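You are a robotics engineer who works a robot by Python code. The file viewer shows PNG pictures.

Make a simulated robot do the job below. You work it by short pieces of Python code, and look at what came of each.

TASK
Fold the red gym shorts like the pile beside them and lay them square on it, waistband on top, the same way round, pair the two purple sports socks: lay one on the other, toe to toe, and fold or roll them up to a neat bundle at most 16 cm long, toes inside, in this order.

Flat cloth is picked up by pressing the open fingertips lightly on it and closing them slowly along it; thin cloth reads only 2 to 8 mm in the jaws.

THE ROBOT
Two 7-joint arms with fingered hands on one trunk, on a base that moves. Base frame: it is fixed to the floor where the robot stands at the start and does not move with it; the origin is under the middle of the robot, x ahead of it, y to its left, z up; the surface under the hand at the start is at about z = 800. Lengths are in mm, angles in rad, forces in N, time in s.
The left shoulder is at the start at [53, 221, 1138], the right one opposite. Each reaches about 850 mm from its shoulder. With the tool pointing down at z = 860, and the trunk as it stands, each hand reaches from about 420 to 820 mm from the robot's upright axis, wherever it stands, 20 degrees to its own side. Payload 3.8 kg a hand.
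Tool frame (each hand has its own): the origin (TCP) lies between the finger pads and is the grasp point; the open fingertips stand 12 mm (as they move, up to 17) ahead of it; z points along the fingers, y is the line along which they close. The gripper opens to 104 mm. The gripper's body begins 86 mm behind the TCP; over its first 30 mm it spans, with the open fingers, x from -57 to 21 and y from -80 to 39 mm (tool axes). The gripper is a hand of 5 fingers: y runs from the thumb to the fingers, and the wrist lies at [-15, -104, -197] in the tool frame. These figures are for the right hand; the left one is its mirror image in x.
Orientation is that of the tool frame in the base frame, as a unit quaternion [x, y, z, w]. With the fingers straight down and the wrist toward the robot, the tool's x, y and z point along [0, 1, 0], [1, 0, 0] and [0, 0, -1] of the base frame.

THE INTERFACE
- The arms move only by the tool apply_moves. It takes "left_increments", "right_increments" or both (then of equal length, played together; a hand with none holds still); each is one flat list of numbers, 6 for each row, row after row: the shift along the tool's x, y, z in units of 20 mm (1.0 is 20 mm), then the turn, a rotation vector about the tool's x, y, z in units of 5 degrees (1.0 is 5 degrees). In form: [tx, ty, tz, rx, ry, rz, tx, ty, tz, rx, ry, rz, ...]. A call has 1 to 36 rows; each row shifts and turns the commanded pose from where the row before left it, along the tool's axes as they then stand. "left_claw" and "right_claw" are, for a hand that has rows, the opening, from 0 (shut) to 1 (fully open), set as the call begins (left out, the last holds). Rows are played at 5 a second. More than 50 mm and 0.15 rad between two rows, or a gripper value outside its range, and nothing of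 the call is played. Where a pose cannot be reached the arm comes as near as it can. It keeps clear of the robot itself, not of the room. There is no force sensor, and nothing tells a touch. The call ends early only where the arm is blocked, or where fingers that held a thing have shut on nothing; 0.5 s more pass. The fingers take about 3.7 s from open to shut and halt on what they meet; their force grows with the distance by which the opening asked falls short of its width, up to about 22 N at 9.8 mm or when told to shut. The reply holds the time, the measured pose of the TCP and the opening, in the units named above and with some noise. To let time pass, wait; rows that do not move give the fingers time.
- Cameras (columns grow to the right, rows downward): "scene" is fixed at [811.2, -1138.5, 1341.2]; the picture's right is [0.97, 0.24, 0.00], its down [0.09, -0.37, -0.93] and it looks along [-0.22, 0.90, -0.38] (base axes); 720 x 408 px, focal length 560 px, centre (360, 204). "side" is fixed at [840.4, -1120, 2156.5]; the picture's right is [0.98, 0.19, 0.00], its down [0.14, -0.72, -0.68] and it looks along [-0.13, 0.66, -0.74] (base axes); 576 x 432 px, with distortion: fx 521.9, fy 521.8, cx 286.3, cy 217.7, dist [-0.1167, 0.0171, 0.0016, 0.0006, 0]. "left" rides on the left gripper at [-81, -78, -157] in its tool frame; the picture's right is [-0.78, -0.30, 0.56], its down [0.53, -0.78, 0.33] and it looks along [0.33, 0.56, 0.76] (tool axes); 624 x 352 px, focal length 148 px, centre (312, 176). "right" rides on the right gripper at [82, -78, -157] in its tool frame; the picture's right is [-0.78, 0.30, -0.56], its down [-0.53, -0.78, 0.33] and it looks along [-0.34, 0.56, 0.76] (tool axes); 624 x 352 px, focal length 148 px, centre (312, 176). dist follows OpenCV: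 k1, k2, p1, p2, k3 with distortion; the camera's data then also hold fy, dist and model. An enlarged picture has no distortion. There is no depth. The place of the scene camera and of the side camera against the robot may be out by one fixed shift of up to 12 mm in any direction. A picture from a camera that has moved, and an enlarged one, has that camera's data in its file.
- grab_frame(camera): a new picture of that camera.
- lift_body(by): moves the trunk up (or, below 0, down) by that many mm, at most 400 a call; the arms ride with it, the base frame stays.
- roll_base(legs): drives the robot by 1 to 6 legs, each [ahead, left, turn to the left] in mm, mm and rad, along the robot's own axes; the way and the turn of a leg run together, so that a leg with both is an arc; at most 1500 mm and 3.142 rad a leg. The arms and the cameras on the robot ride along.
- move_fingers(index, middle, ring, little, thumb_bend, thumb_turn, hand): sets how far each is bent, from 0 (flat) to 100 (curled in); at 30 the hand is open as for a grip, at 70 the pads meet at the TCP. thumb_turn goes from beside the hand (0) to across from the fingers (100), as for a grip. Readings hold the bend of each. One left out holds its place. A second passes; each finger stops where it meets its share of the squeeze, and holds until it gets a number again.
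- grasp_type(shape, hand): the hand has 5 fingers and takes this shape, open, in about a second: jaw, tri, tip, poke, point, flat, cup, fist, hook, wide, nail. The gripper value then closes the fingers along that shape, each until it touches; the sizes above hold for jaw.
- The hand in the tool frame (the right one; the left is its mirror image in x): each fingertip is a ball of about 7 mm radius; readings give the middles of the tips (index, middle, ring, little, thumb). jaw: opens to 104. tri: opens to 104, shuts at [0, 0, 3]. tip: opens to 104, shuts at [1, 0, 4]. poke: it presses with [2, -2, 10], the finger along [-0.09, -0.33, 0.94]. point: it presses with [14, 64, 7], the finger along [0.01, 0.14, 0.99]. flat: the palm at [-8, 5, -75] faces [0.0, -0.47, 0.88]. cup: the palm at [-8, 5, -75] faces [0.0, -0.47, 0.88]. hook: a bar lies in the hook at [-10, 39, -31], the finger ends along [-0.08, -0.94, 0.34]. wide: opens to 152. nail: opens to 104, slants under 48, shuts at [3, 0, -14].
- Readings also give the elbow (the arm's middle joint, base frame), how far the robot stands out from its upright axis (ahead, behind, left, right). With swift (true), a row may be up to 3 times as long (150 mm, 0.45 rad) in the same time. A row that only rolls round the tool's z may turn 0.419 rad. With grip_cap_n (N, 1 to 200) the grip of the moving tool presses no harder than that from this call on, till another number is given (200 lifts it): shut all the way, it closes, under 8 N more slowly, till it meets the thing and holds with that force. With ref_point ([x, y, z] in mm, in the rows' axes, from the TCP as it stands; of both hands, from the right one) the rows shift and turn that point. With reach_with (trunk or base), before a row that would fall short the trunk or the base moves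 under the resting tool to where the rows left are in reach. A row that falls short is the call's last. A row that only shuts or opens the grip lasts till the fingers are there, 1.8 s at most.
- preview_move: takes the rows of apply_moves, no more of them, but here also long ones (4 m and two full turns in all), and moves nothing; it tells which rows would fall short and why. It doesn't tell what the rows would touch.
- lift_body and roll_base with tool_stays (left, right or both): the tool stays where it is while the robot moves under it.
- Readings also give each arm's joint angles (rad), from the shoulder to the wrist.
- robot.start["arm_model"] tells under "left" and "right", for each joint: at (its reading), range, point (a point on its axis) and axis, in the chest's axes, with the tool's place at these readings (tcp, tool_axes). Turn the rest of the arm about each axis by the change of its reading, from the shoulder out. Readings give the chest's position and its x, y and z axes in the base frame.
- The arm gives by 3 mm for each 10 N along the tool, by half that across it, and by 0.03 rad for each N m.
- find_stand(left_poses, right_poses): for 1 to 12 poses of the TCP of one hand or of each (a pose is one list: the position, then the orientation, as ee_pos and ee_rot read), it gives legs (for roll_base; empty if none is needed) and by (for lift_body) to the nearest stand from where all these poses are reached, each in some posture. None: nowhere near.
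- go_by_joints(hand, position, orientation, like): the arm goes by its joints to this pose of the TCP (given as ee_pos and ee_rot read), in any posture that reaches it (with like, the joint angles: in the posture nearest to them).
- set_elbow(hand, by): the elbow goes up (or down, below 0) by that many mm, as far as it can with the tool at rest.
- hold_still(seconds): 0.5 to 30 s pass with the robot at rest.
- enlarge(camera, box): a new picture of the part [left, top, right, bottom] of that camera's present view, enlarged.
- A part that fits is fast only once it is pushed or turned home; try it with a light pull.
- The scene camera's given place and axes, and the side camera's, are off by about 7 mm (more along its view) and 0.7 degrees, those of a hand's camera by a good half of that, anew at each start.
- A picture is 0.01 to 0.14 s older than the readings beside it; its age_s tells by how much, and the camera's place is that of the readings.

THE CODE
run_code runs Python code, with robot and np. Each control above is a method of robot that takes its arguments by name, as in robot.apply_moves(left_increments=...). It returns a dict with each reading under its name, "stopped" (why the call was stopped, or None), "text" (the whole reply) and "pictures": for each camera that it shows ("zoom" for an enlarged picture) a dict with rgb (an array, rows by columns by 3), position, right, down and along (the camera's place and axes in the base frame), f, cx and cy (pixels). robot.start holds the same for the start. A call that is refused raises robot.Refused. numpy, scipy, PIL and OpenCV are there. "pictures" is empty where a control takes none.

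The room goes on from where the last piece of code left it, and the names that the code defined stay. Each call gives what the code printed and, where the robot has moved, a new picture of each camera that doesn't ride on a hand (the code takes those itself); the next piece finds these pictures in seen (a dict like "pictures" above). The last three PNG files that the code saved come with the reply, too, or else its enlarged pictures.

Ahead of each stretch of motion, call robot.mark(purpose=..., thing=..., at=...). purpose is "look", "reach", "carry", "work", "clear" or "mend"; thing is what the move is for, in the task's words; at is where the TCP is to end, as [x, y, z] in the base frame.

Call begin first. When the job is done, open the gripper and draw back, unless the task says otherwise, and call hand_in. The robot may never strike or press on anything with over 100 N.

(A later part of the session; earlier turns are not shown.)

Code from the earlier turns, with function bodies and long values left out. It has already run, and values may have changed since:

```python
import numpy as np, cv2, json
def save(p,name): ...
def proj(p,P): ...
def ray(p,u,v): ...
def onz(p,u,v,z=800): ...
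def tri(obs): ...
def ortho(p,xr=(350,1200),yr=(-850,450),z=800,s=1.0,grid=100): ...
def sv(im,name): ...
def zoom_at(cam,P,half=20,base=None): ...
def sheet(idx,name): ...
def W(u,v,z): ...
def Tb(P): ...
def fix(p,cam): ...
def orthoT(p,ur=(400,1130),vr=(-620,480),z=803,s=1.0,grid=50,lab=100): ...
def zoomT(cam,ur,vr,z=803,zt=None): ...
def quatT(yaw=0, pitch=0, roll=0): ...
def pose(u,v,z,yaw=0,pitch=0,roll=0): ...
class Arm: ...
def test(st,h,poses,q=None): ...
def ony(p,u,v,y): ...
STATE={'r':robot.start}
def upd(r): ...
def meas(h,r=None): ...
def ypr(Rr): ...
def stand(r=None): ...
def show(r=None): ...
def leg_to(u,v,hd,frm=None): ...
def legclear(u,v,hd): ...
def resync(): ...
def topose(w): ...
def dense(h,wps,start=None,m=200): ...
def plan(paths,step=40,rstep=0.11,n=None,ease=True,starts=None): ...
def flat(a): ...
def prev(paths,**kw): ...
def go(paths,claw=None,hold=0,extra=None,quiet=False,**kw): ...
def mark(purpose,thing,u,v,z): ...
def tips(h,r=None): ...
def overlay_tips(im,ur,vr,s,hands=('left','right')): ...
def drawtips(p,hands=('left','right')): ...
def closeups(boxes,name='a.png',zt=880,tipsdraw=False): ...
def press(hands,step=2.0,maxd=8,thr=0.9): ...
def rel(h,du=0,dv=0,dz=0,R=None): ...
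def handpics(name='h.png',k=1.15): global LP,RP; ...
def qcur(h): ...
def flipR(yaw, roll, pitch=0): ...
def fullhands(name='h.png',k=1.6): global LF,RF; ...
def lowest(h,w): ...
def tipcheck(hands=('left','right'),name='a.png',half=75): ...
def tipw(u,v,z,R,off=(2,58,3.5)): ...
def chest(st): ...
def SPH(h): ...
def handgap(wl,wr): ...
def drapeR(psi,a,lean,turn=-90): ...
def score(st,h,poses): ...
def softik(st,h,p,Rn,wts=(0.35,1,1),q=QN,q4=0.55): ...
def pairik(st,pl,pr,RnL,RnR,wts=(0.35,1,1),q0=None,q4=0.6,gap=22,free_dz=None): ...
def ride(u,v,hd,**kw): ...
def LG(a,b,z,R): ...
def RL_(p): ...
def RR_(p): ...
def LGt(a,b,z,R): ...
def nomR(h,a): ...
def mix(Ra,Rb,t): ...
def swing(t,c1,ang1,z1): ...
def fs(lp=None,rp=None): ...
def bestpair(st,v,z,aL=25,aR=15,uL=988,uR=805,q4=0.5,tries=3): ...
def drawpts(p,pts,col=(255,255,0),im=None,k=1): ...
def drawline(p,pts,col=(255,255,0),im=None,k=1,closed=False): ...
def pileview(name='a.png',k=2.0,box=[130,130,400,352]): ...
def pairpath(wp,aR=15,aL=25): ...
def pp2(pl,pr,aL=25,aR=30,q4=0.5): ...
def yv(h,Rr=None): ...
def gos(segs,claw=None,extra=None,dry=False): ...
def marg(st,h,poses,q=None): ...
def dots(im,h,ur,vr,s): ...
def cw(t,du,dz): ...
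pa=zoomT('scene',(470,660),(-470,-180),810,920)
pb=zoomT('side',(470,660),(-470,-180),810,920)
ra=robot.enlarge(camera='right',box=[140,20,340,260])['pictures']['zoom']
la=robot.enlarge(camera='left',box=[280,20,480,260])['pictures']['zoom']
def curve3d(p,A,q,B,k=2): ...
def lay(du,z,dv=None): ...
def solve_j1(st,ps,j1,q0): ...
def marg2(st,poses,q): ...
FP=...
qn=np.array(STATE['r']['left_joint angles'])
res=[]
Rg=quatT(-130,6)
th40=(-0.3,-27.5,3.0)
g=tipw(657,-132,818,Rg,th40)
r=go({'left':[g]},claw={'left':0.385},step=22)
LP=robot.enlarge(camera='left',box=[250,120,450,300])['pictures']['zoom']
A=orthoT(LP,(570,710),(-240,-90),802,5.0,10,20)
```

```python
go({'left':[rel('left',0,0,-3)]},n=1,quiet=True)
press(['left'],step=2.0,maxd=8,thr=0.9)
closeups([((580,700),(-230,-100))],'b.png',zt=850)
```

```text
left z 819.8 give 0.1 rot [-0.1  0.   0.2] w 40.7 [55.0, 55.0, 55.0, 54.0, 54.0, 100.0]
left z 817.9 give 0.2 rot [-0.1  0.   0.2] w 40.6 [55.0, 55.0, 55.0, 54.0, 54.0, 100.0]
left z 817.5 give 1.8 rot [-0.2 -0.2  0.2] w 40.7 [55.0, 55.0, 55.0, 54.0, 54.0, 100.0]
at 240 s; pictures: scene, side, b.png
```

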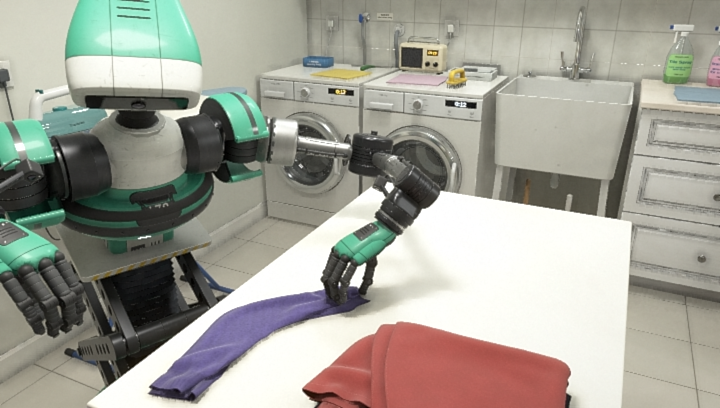

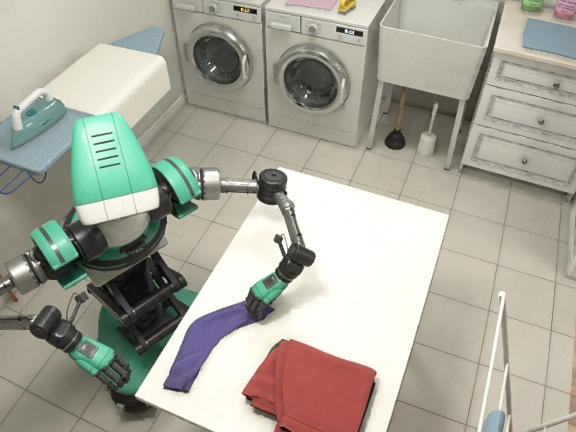

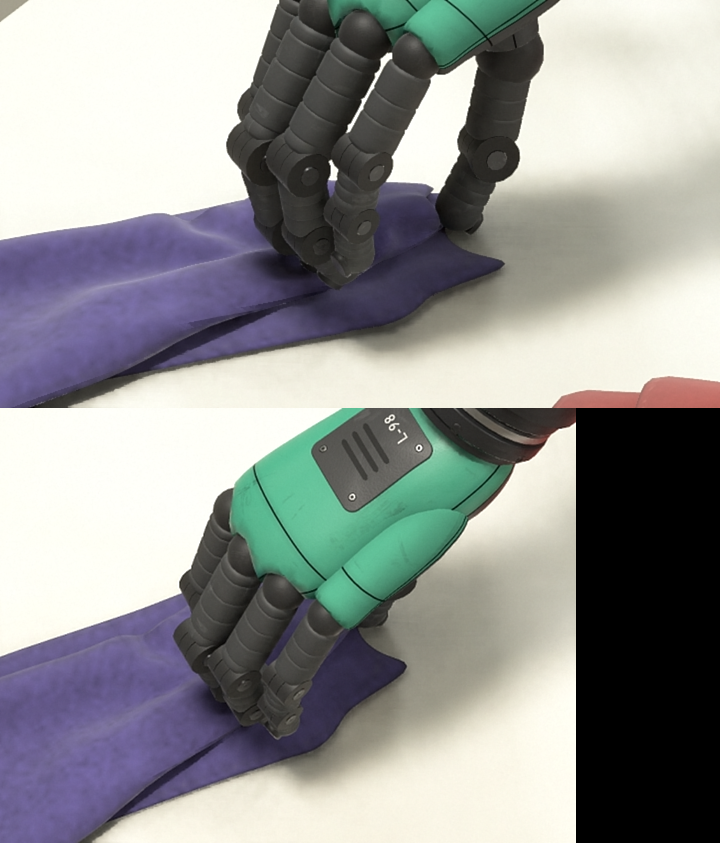

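```python
mark('work','purple sports socks',627,-168,816)
d=np.array([np.cos(np.radians(-130)),np.sin(np.radians(-130))])
r=go({'left':[rel('left',*(d*19),0.5,quatT(-130,10))]},claw={'left':0},n=7,hold=3,ease=False)
closeups([((580,700),(-230,-100))],'b.png',zt=850)
LP=robot.enlarge(camera='left',box=[270,150,400,260])['pictures']['zoom']; sv(cv2.resize(np.clip(LP['rgb']*1.25,0,255).astype(np.uint8),None,fx=2,fy=2,interpolation=cv2.INTER_CUBIC),'a.png')
```

```text
left n 10 at [ 627.5 -167.4  818.4] err [-0.1  0.1  3. ] rot err [ 0. -0. -0.] w 0.0 bend [69.0, 70.0, 72.0, 72.0, 69.0, 100.0] trunk 349.0
at 242 s; pictures: scene, side, b.png, a.png
```

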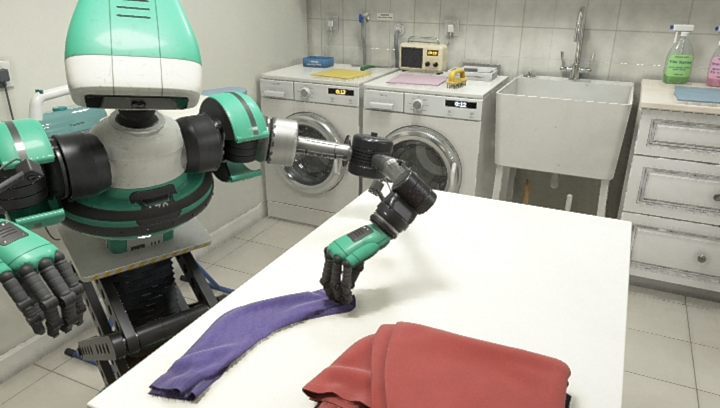

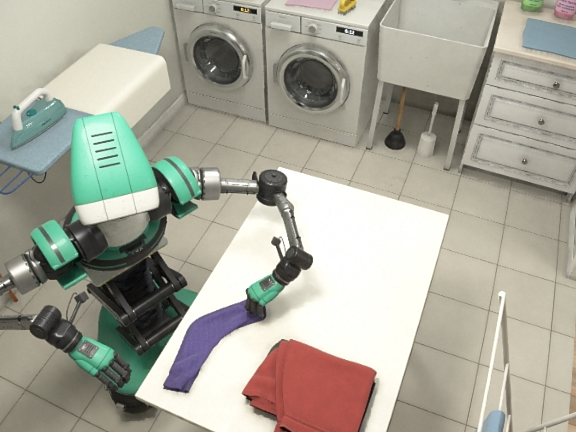

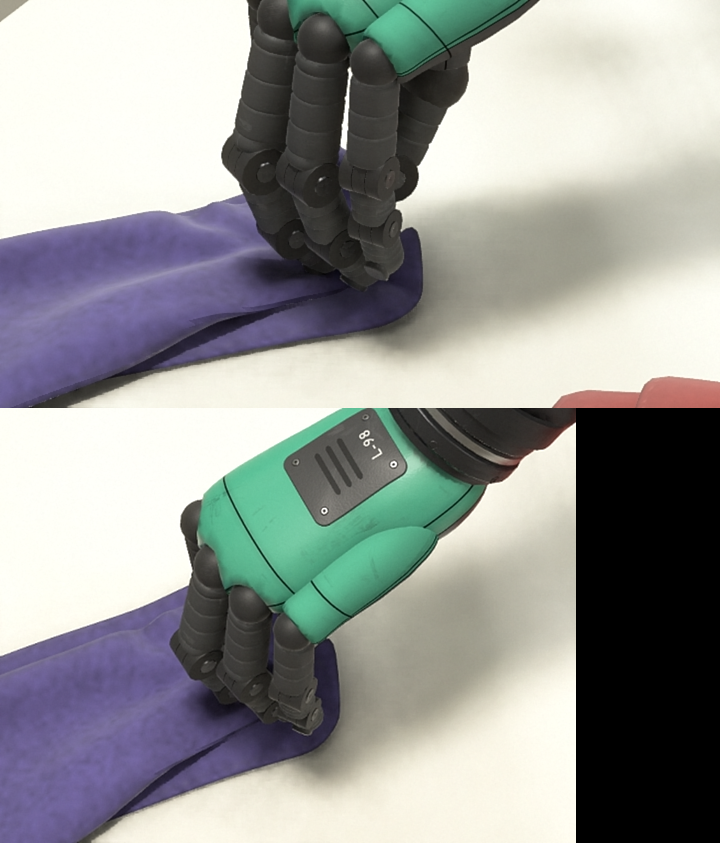

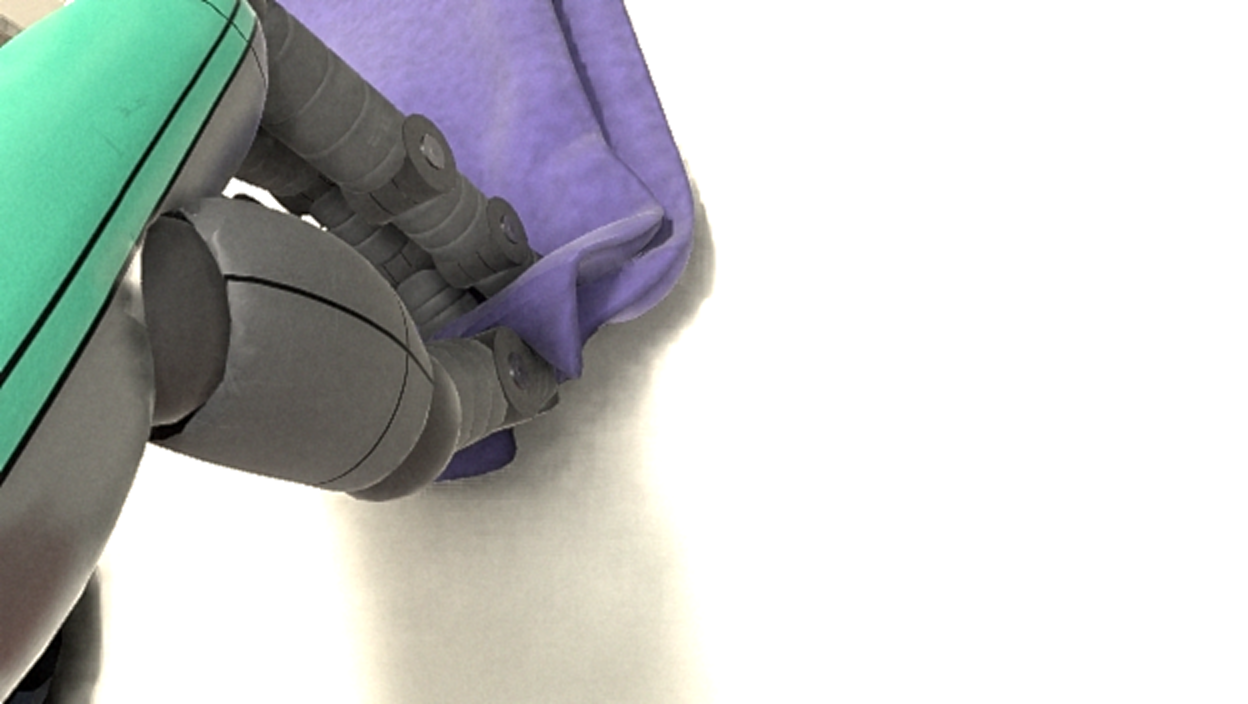

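```python
P0=np.array([627.,-167.]); nrm=np.array([0.371,0.928])
def arc(s,z,yaw,pit,rol=0): return (*(P0-nrm*s),z,yaw,pit,rol)
PL=[arc(12,858,-128,9,-3),arc(55,910,-122,4,-8),arc(125,940,-113,-6,-10)]
PL2=[arc(180,915,-104,-14,-7),arc(228,865,-97,-20,-3),arc(250,838,-94,-20,0)]
r=prev({'left':PL+PL2},step=24,rstep=0.1)
if 'every row' in r['text']:
    mark('work','purple sports socks',*PL[-1][:3])
    r=go({'left':PL},step=24,rstep=0.1)
    def sp2(ur=(450,680),vr=(-510,-160),zt=950):
        global pa,pb,ra,la
        pa=zoomT('scene',ur,vr,800,zt); pb=zoomT('side',ur,vr,800,zt)
        sv(cv2.resize(np.clip(pa['rgb']*1.15,0,255).astype(np.uint8),None,fx=1.8,fy=1.8,interpolation=cv2.INTER_CUBIC),'a.png')
        sv(cv2.resize(np.clip(pb['rgb']*1.15,0,255).astype(np.uint8),None,fx=1.8,fy=1.8,interpolation=cv2.INTER_CUBIC),'b.png')
        ra=robot.enlarge(camera='right',box=[140,20,330,190])['pictures']['zoom']; la=robot.enlarge(camera='left',box=[264,110,474,300])['pictures']['zoom']
        sv(cv2.resize(np.clip(np.vstack([la['rgb'],ra['rgb']])*1.25,0,255).astype(np.uint8),None,fx=1.8,fy=1.8,interpolation=cv2.INTER_CUBIC),'c.png')
    sp2()
```

```text
17 rows: every row is in reach
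left fingertips at the last pose, as now bent (base frame): [[431.0, -502.0, 832.0], [449.0, -508.0, 832.0], [466.0, -508.0, 837.0], [479.0, -519.0, 849.0], [443.0, -489.0, 839.0]]
left n 10 at [ 581.1 -283.4  940.9] err [ 0.5 -0.4  0.9] rot err [-0.1 -0.  -0. ] w 0.0 bend [70.0, 70.0, 72.0, 72.0, 69.0, 100.0] trunk 349.0
at 245 s; pictures: scene, side, a.png, b.png, c.png
```

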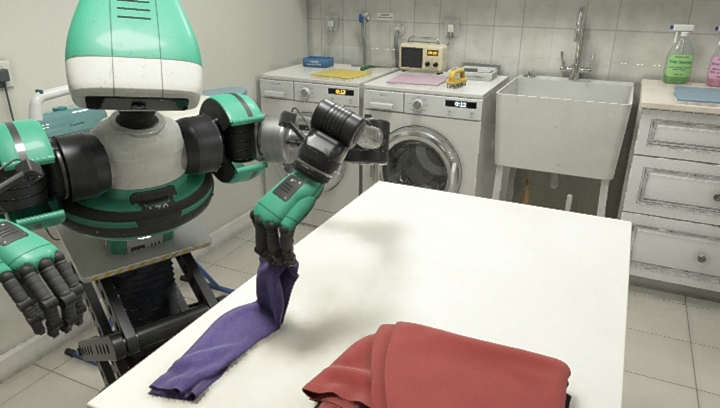

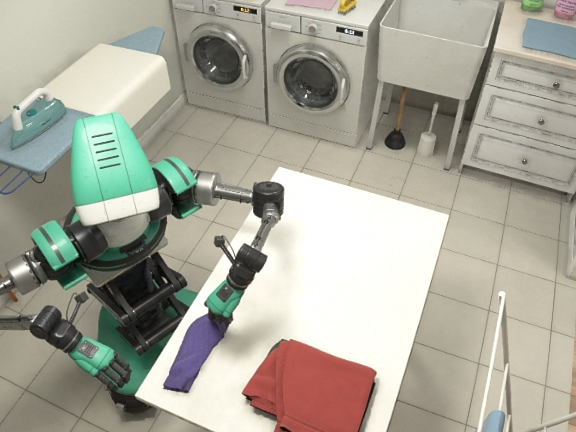

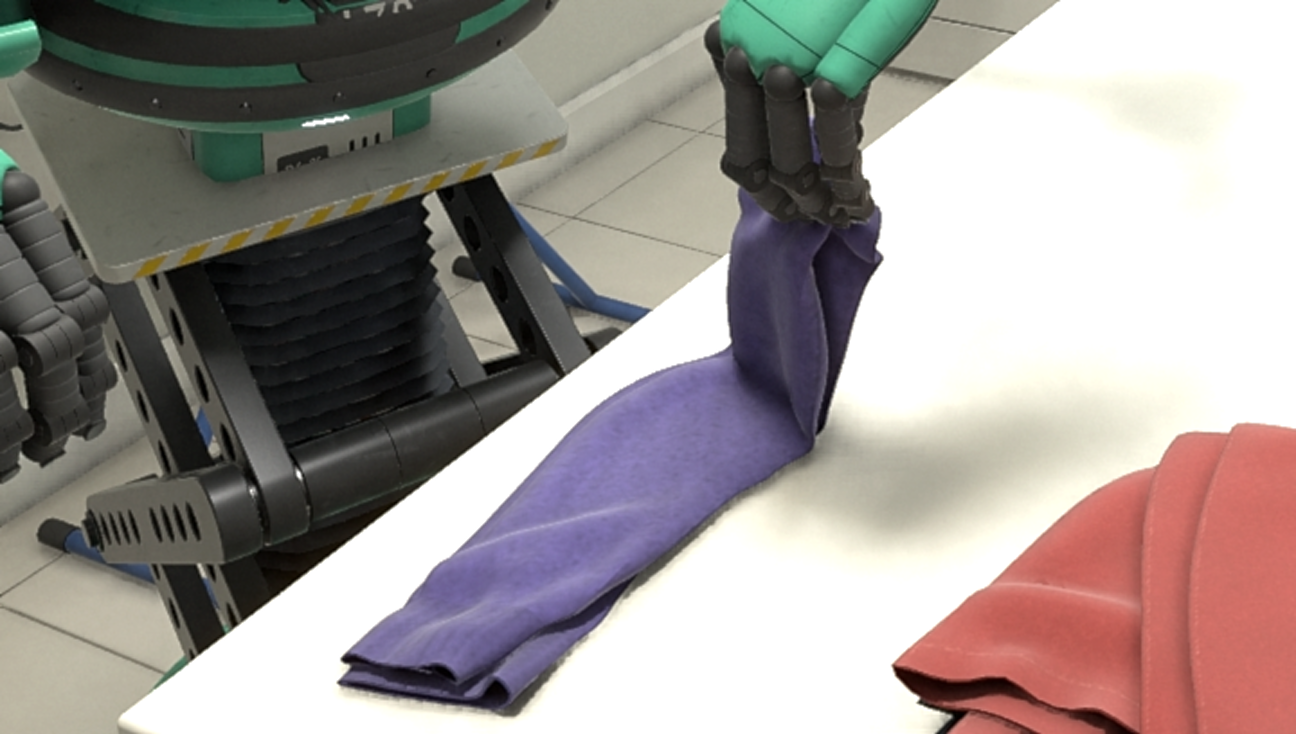

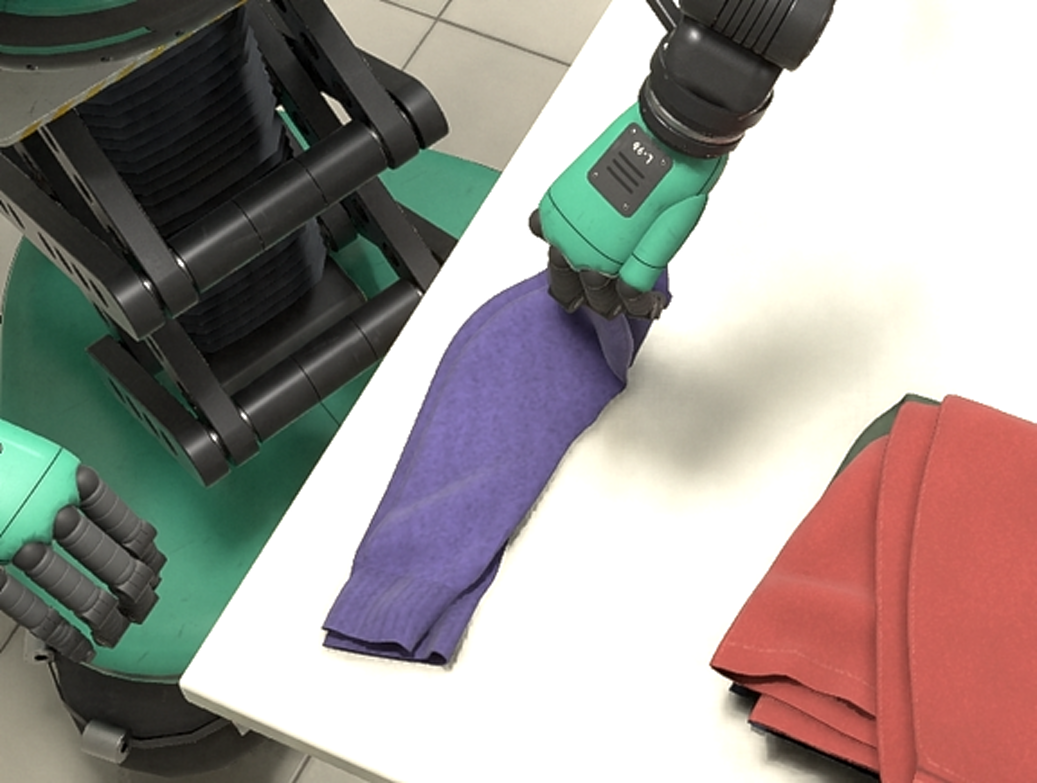

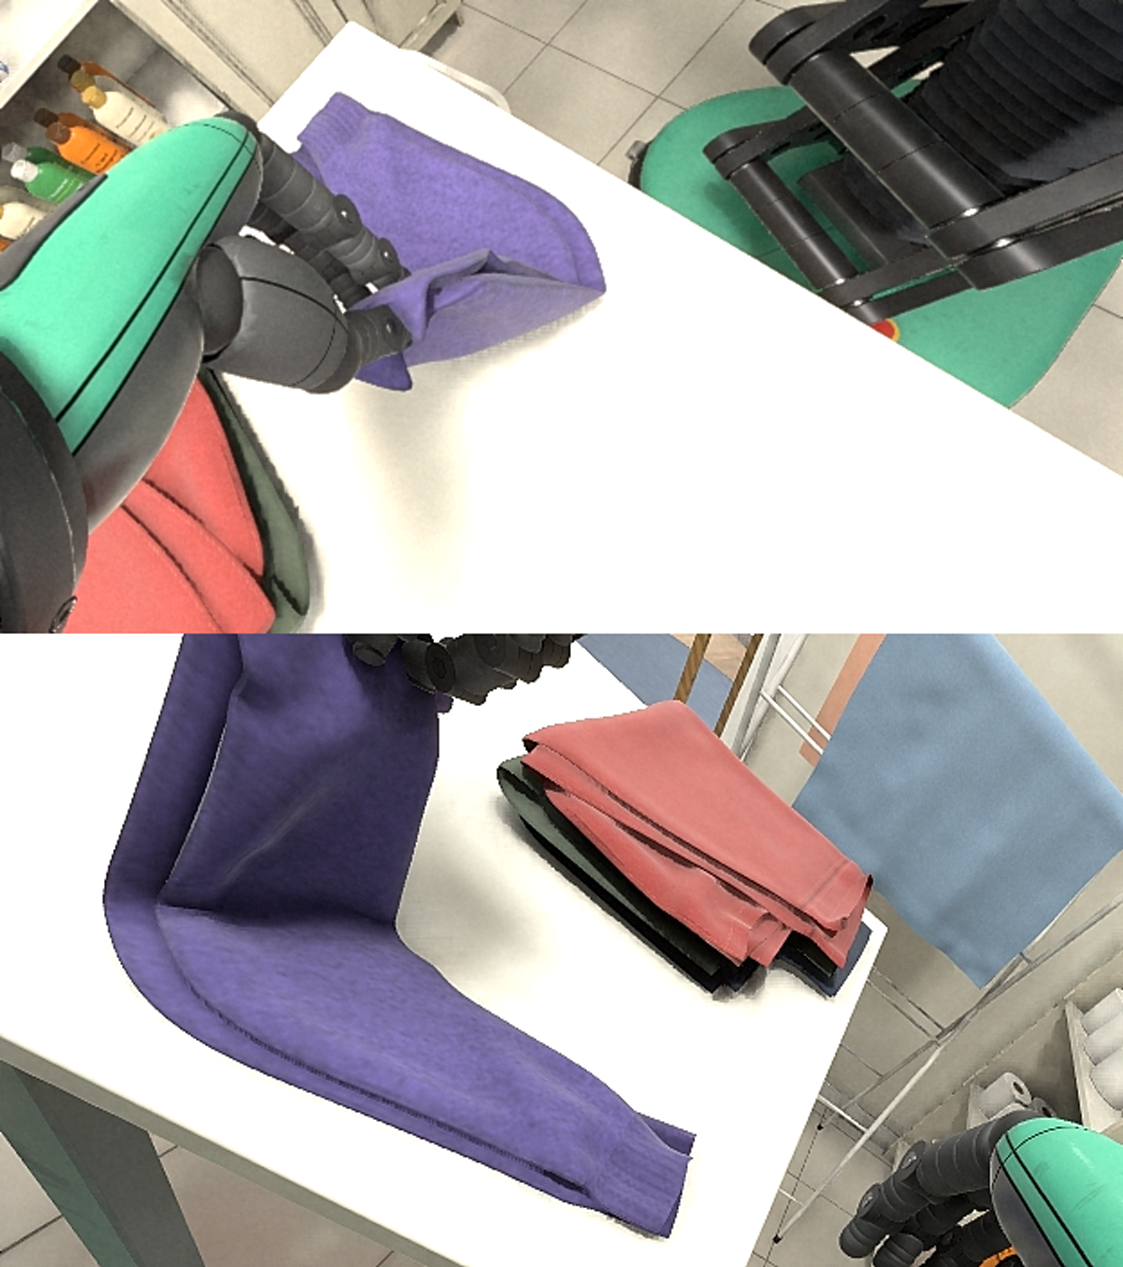

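```python
print('inner bend',Tb(tri([(pa,815/1.8,440/1.8),(pb,626/1.8,383/1.8)])[0]).round())
print('outer bend',Tb(tri([(la,604/1.8,290/1.8),(ra,105/1.8,(905-633.6)/1.8)])[0]).round())
PL2=[arc(178,918,-104,-14,-7),arc(224,870,-97,-20,-3),arc(246,843,-94,-20,0)]
print(np.round(PL2))
mark('work','purple sports socks',*PL2[-1][:3])
r=go({'left':PL2},step=18,rstep=0.1)
sp2(zt=900)
```

```text
inner bend [ 585. -298.  809.]
outer bend [ 498. -245.  804.]
[[ 561. -332.  918. -104.  -14.   -7.]
 [ 544. -375.  870.  -97.  -20.   -3.]
 [ 536. -395.  843.  -94.  -20.    0.]]
left n 11 at [ 535.6 -395.2  843.8] err [-0.2  0.1  0.8] rot err [-0.1 -0.   0.1] w 0.0 bend [70.0, 70.0, 72.0, 72.0, 69.0, 100.0] trunk 349.0
at 248 s; pictures: scene, side, a.png, b.png, c.png
```

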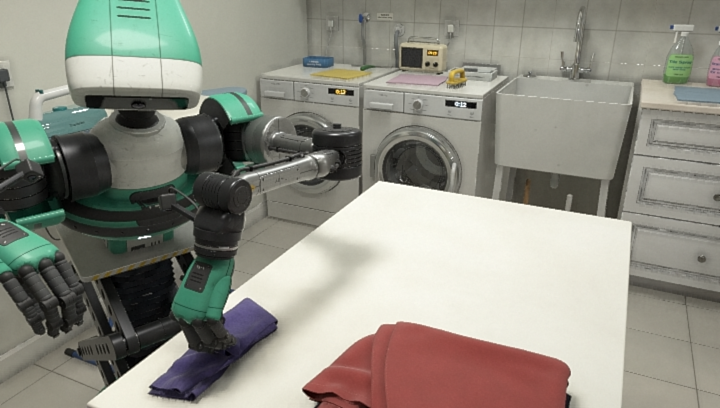

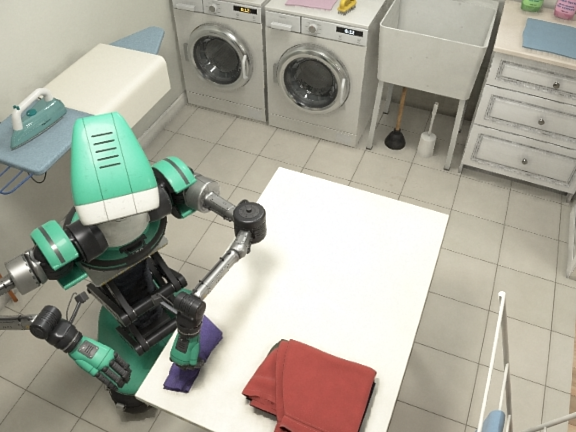

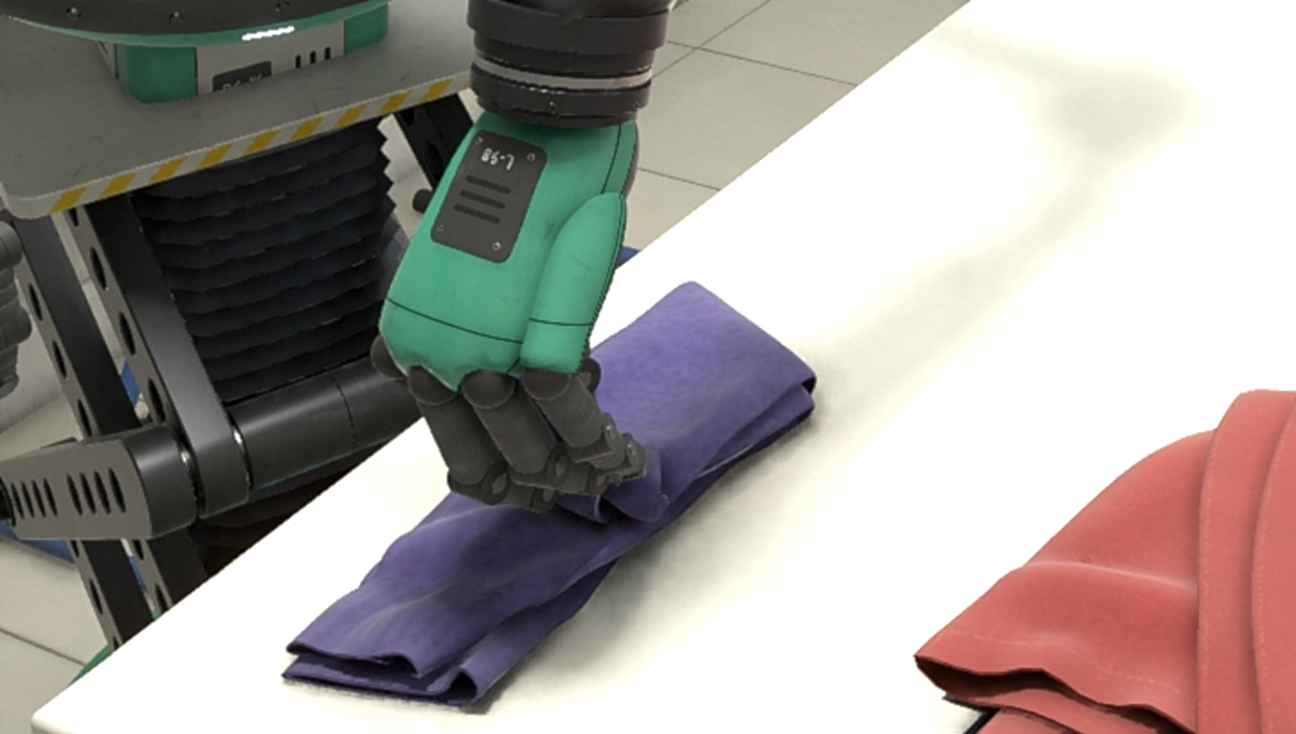

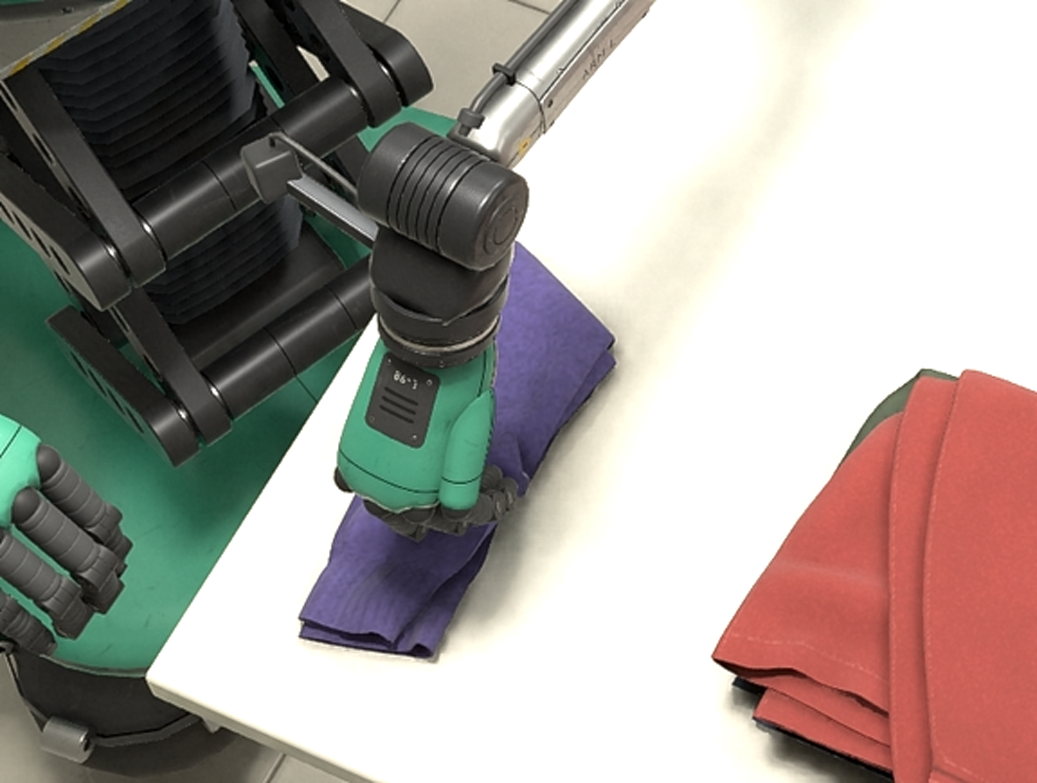

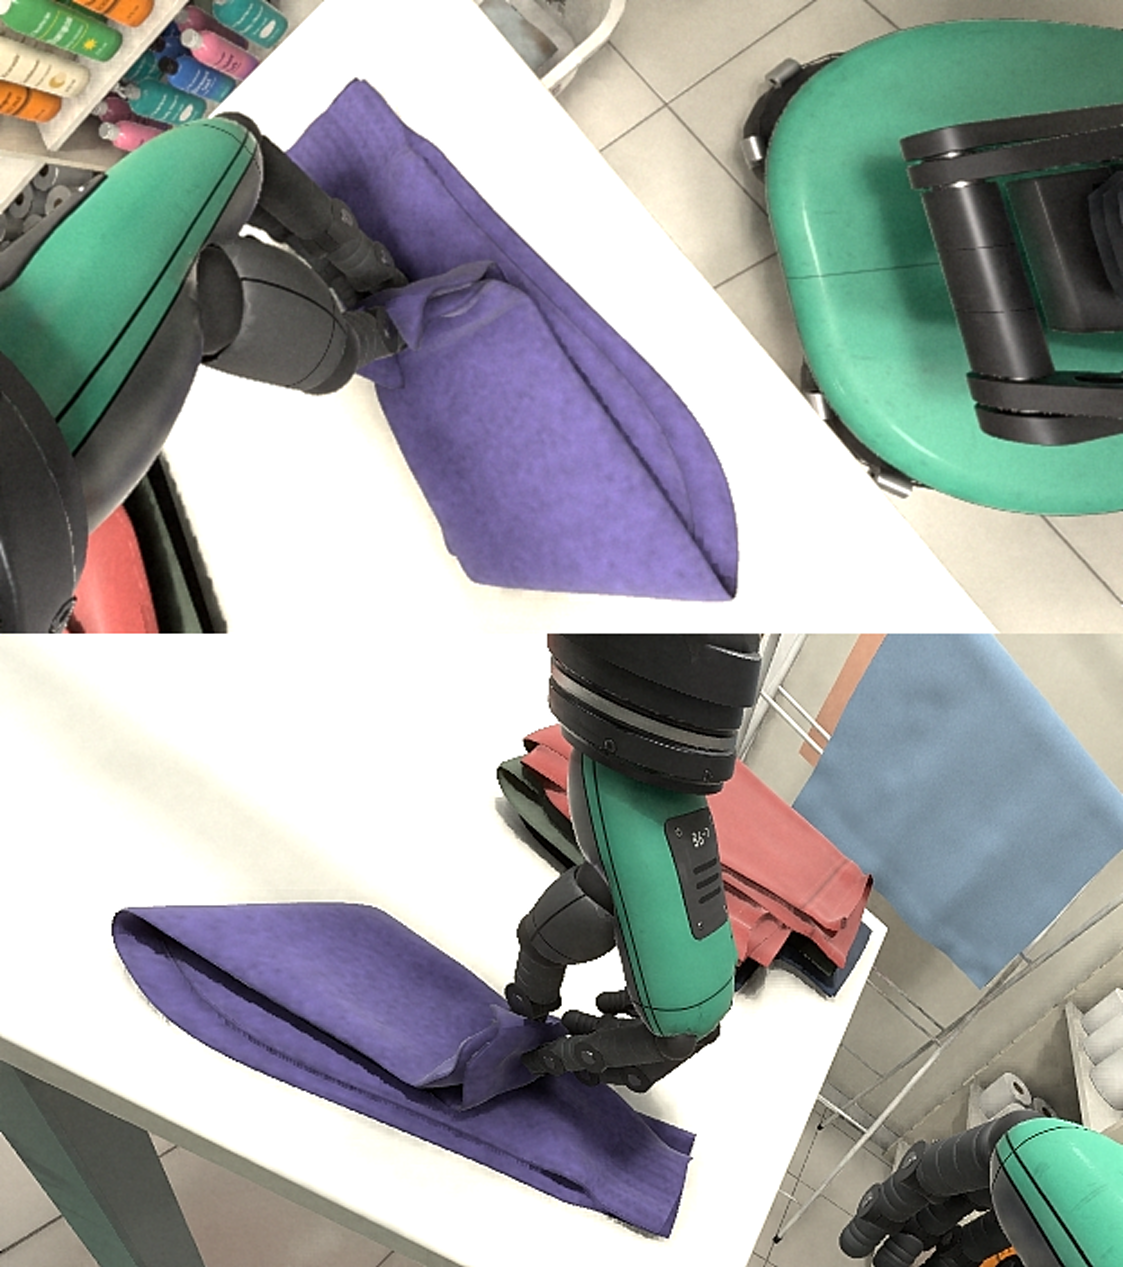

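```python
A=orthoT(la,(450,620),(-520,-220),812,4.0,10,50); sv(A,'a.png')
print('outer corner',Tb(tri([(la,736/1.8,598/1.8),(ra,115/1.8,(915-633.6)/1.8)])[0]).round())
print('inner corner',Tb(tri([(pa,814/1.8,380/1.8),(pb,614/1.8,343/1.8)])[0]).round())
print('lip base',Tb(tri([(la,505/1.8,280/1.8),(ra,425/1.8,(1085-633.6)/1.8)])[0]).round())
zr=robot.enlarge(camera='right',box=[190,90,290,160])['pictures']['zoom']; sv(cv2.resize(np.clip(zr['rgb']*1.35,0,255).astype(np.uint8),None,fx=1.8,fy=1.8,interpolation=cv2.INTER_CUBIC),'b.png')
```

```text
outer corner [ 493. -254.  810.]
inner corner [ 578. -294.  814.]
lip base [ 490. -378.  825.]
at 248 s; pictures: a.png, b.png
```

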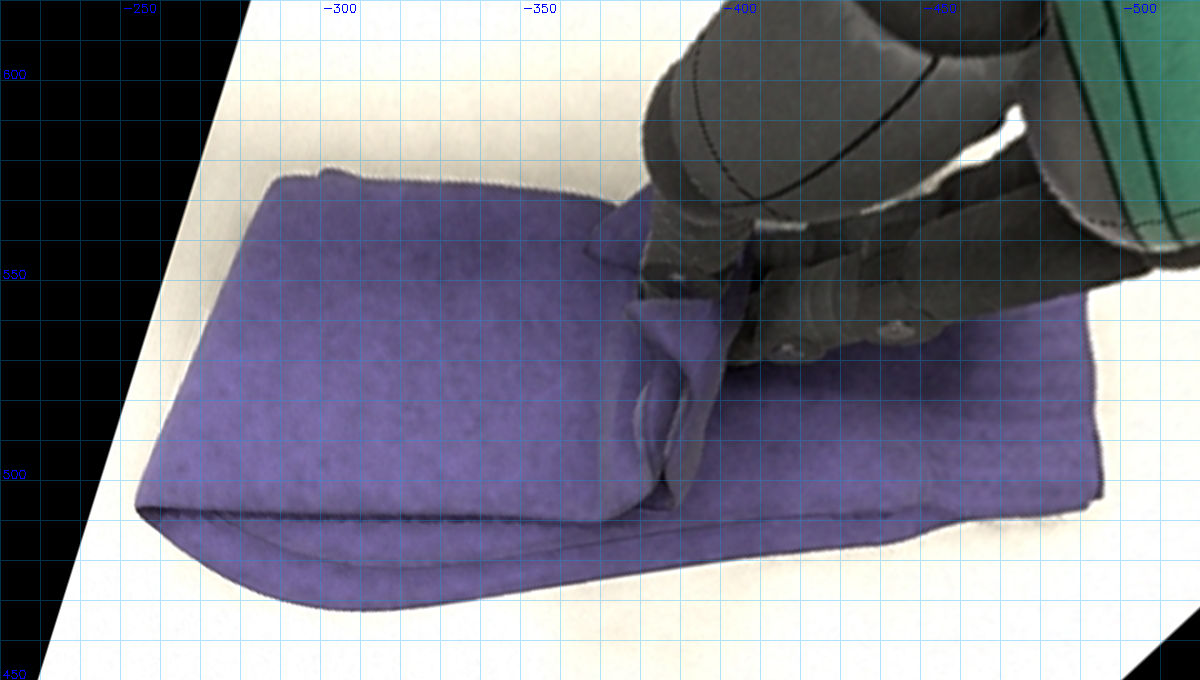

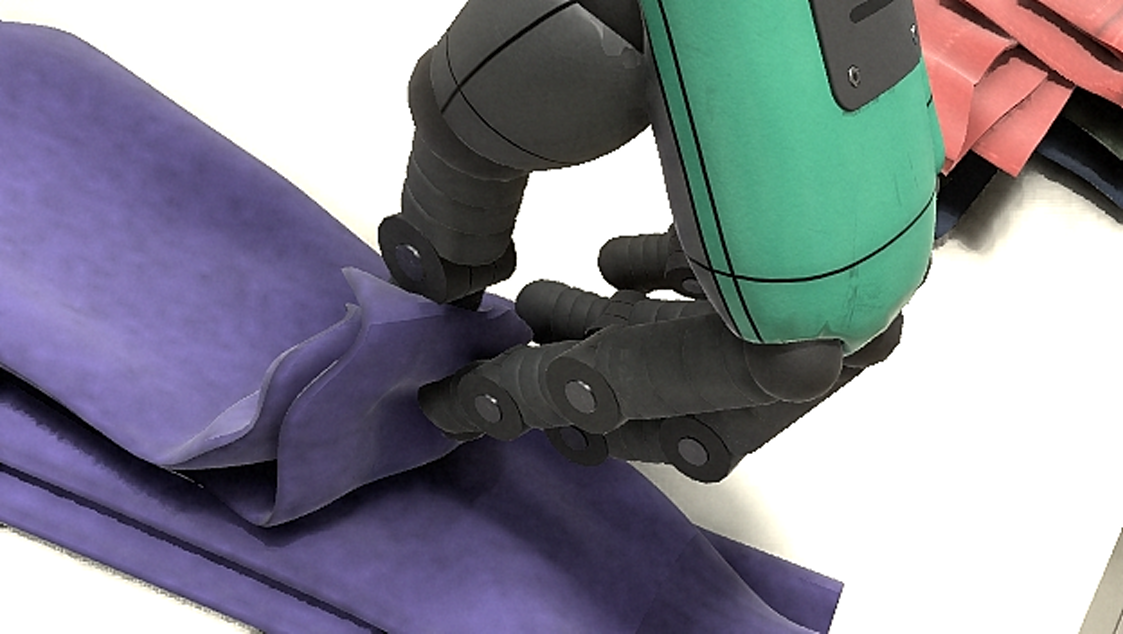

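```python
th0=(0,-8,3); th37=(-0.3,-26,3.0)
w1=(535,-403,837,-93,-15,0)
tp=Tb(topose(w1)[0]+topose(w1)[1].apply(th0)); print(tp)
Ra=quatT(-92,12)
w2=tipw(535,-398,833,Ra,th37); w3=tipw(534,-412,829,Ra,th37); w4=tipw(533,-440,828,Ra,th37); w5=tipw(534,-446,850,Ra,th37); w6=(540,-440,900,-95,10)
go({'left':[w1]},n=2,ease=False)
segs=[({'left':[w2]},dict(n=7,ease=False)),({'left':[w3,w4]},dict(n=5,ease=False)),({'left':[w5,w6]},dict(n=5,ease=False))]
r=gos(segs,dry=True)
if 'every row' in r['text']:
    mark('work','purple sports socks',*w4[:3])
    r=gos(segs[:2],claw={'left':0.36})
    sp2(zt=880)
```

```text
[ 535.445 -394.508  836.173]
left n 2 at [ 535.4 -403.1  838.7] err [ 0.4 -0.1  1.7] rot err [ 0.3  0.  -0.1] w 0.0 bend [70.0, 69.0, 72.0, 72.0, 69.0, 100.0] trunk 349.0
17 rows: every row is in reach
left fingertips at the last pose, as now bent (base frame): [[431.0, -545.0, 897.0], [444.0, -553.0, 897.0], [462.0, -551.0, 899.0], [478.0, -555.0, 913.0], [443.0, -533.0, 894.0]]
left n 12 at [ 532.  -465.1  837.1] err [-0.4 -0.2  0.8] rot err [0.1 0.  0. ] w 38.0 bend [55.0, 56.0, 55.0, 55.0, 55.0, 100.0] trunk 349.0
at 253 s; pictures: scene, side, a.png, b.png, c.png
```

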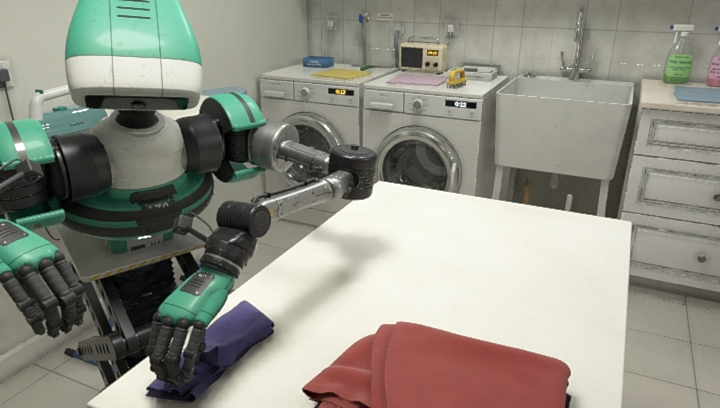

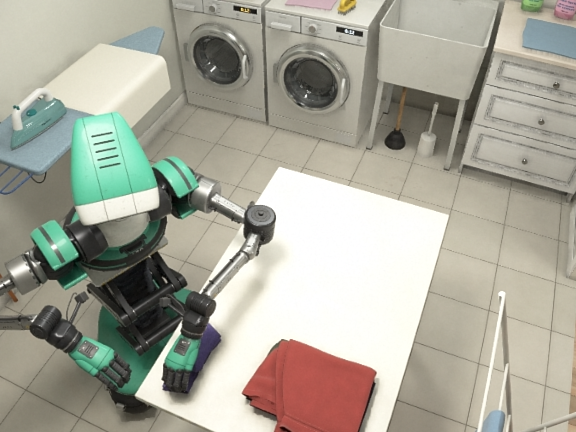

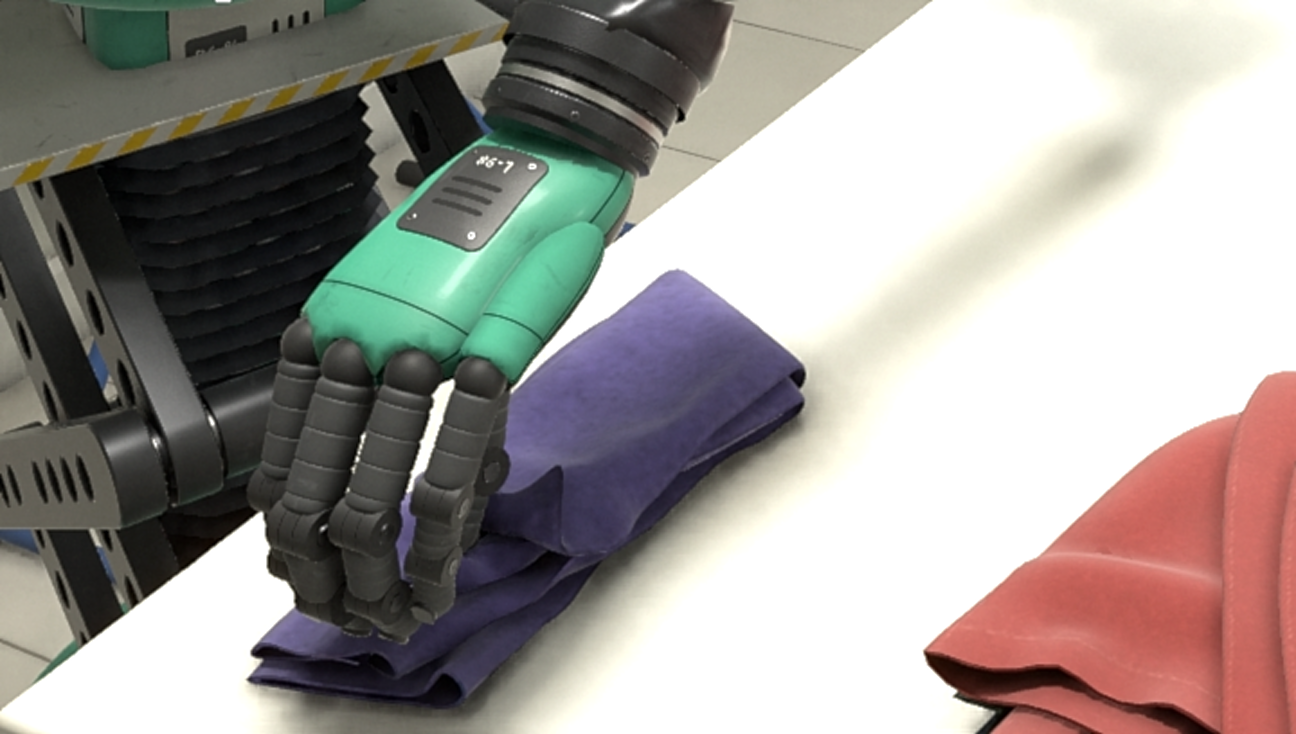

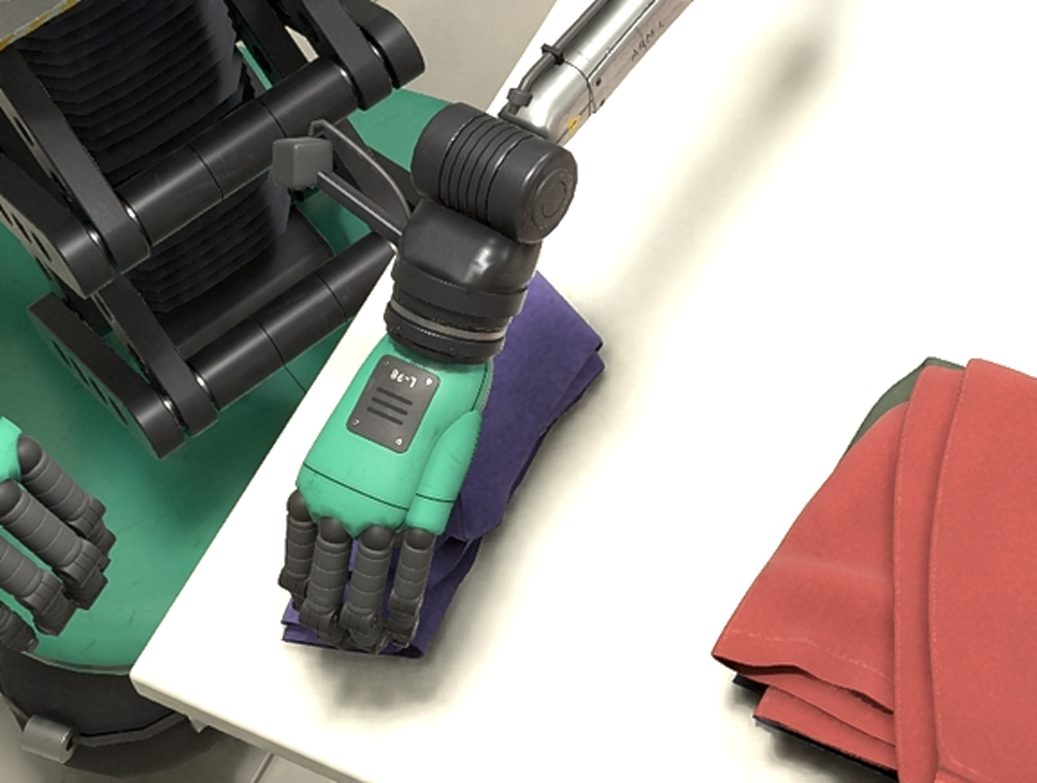

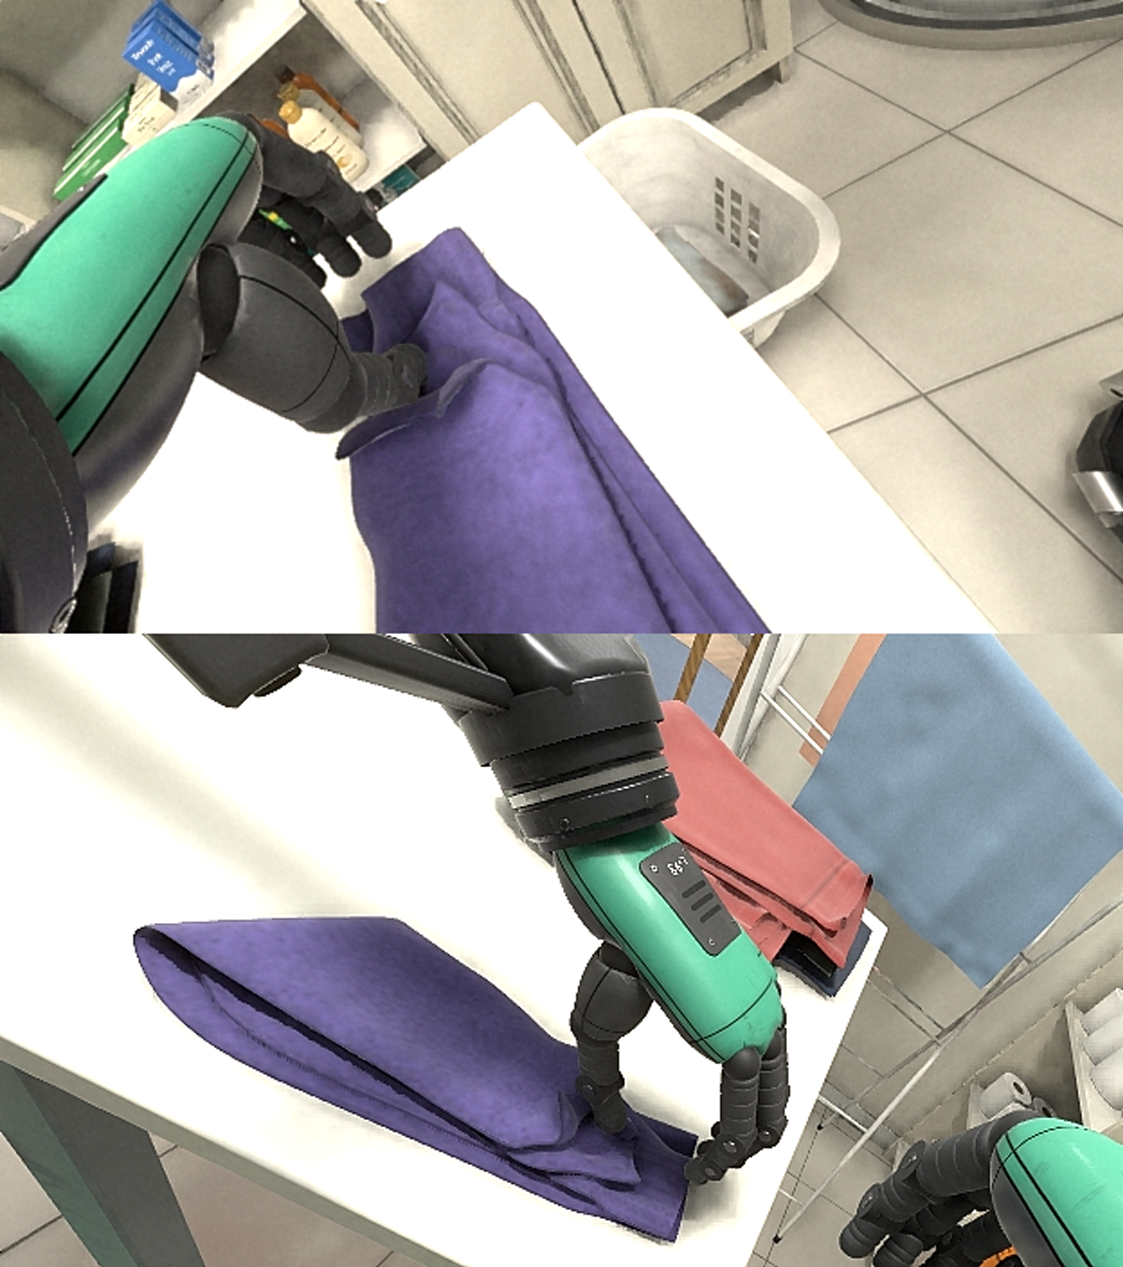

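```python
mark('mend','purple sports socks',535,-375,880)
r=go({'left':[(532,-465,862,-92,12),(534,-430,888,-92,10),(535,-375,880,-92,4)]},step=28)
sp2(zt=880)
zr=robot.enlarge(camera='right',box=[190,100,290,170])['pictures']['zoom']; zs=zoomT('scene',(485,575),(-500,-390),800,845)
sv(np.vstack([cv2.resize(np.clip(zr['rgb']*1.35,0,255).astype(np.uint8),(1152,650),interpolation=cv2.INTER_CUBIC),cv2.resize(np.clip(zs['rgb']*1.3,0,255).astype(np.uint8),None,fx=1.6,fy=1.6,interpolation=cv2.INTER_CUBIC)]),'a.png')
```

```text
left n 7 at [ 535.1 -375.9  880.2] err [ 0.1 -0.9  0.2] rot err [-0.   0.1  0.2] w 38.0 bend [55.0, 56.0, 55.0, 55.0, 55.0, 100.0] trunk 349.0
at 254 s; pictures: scene, side, b.png, c.png, a.png
```

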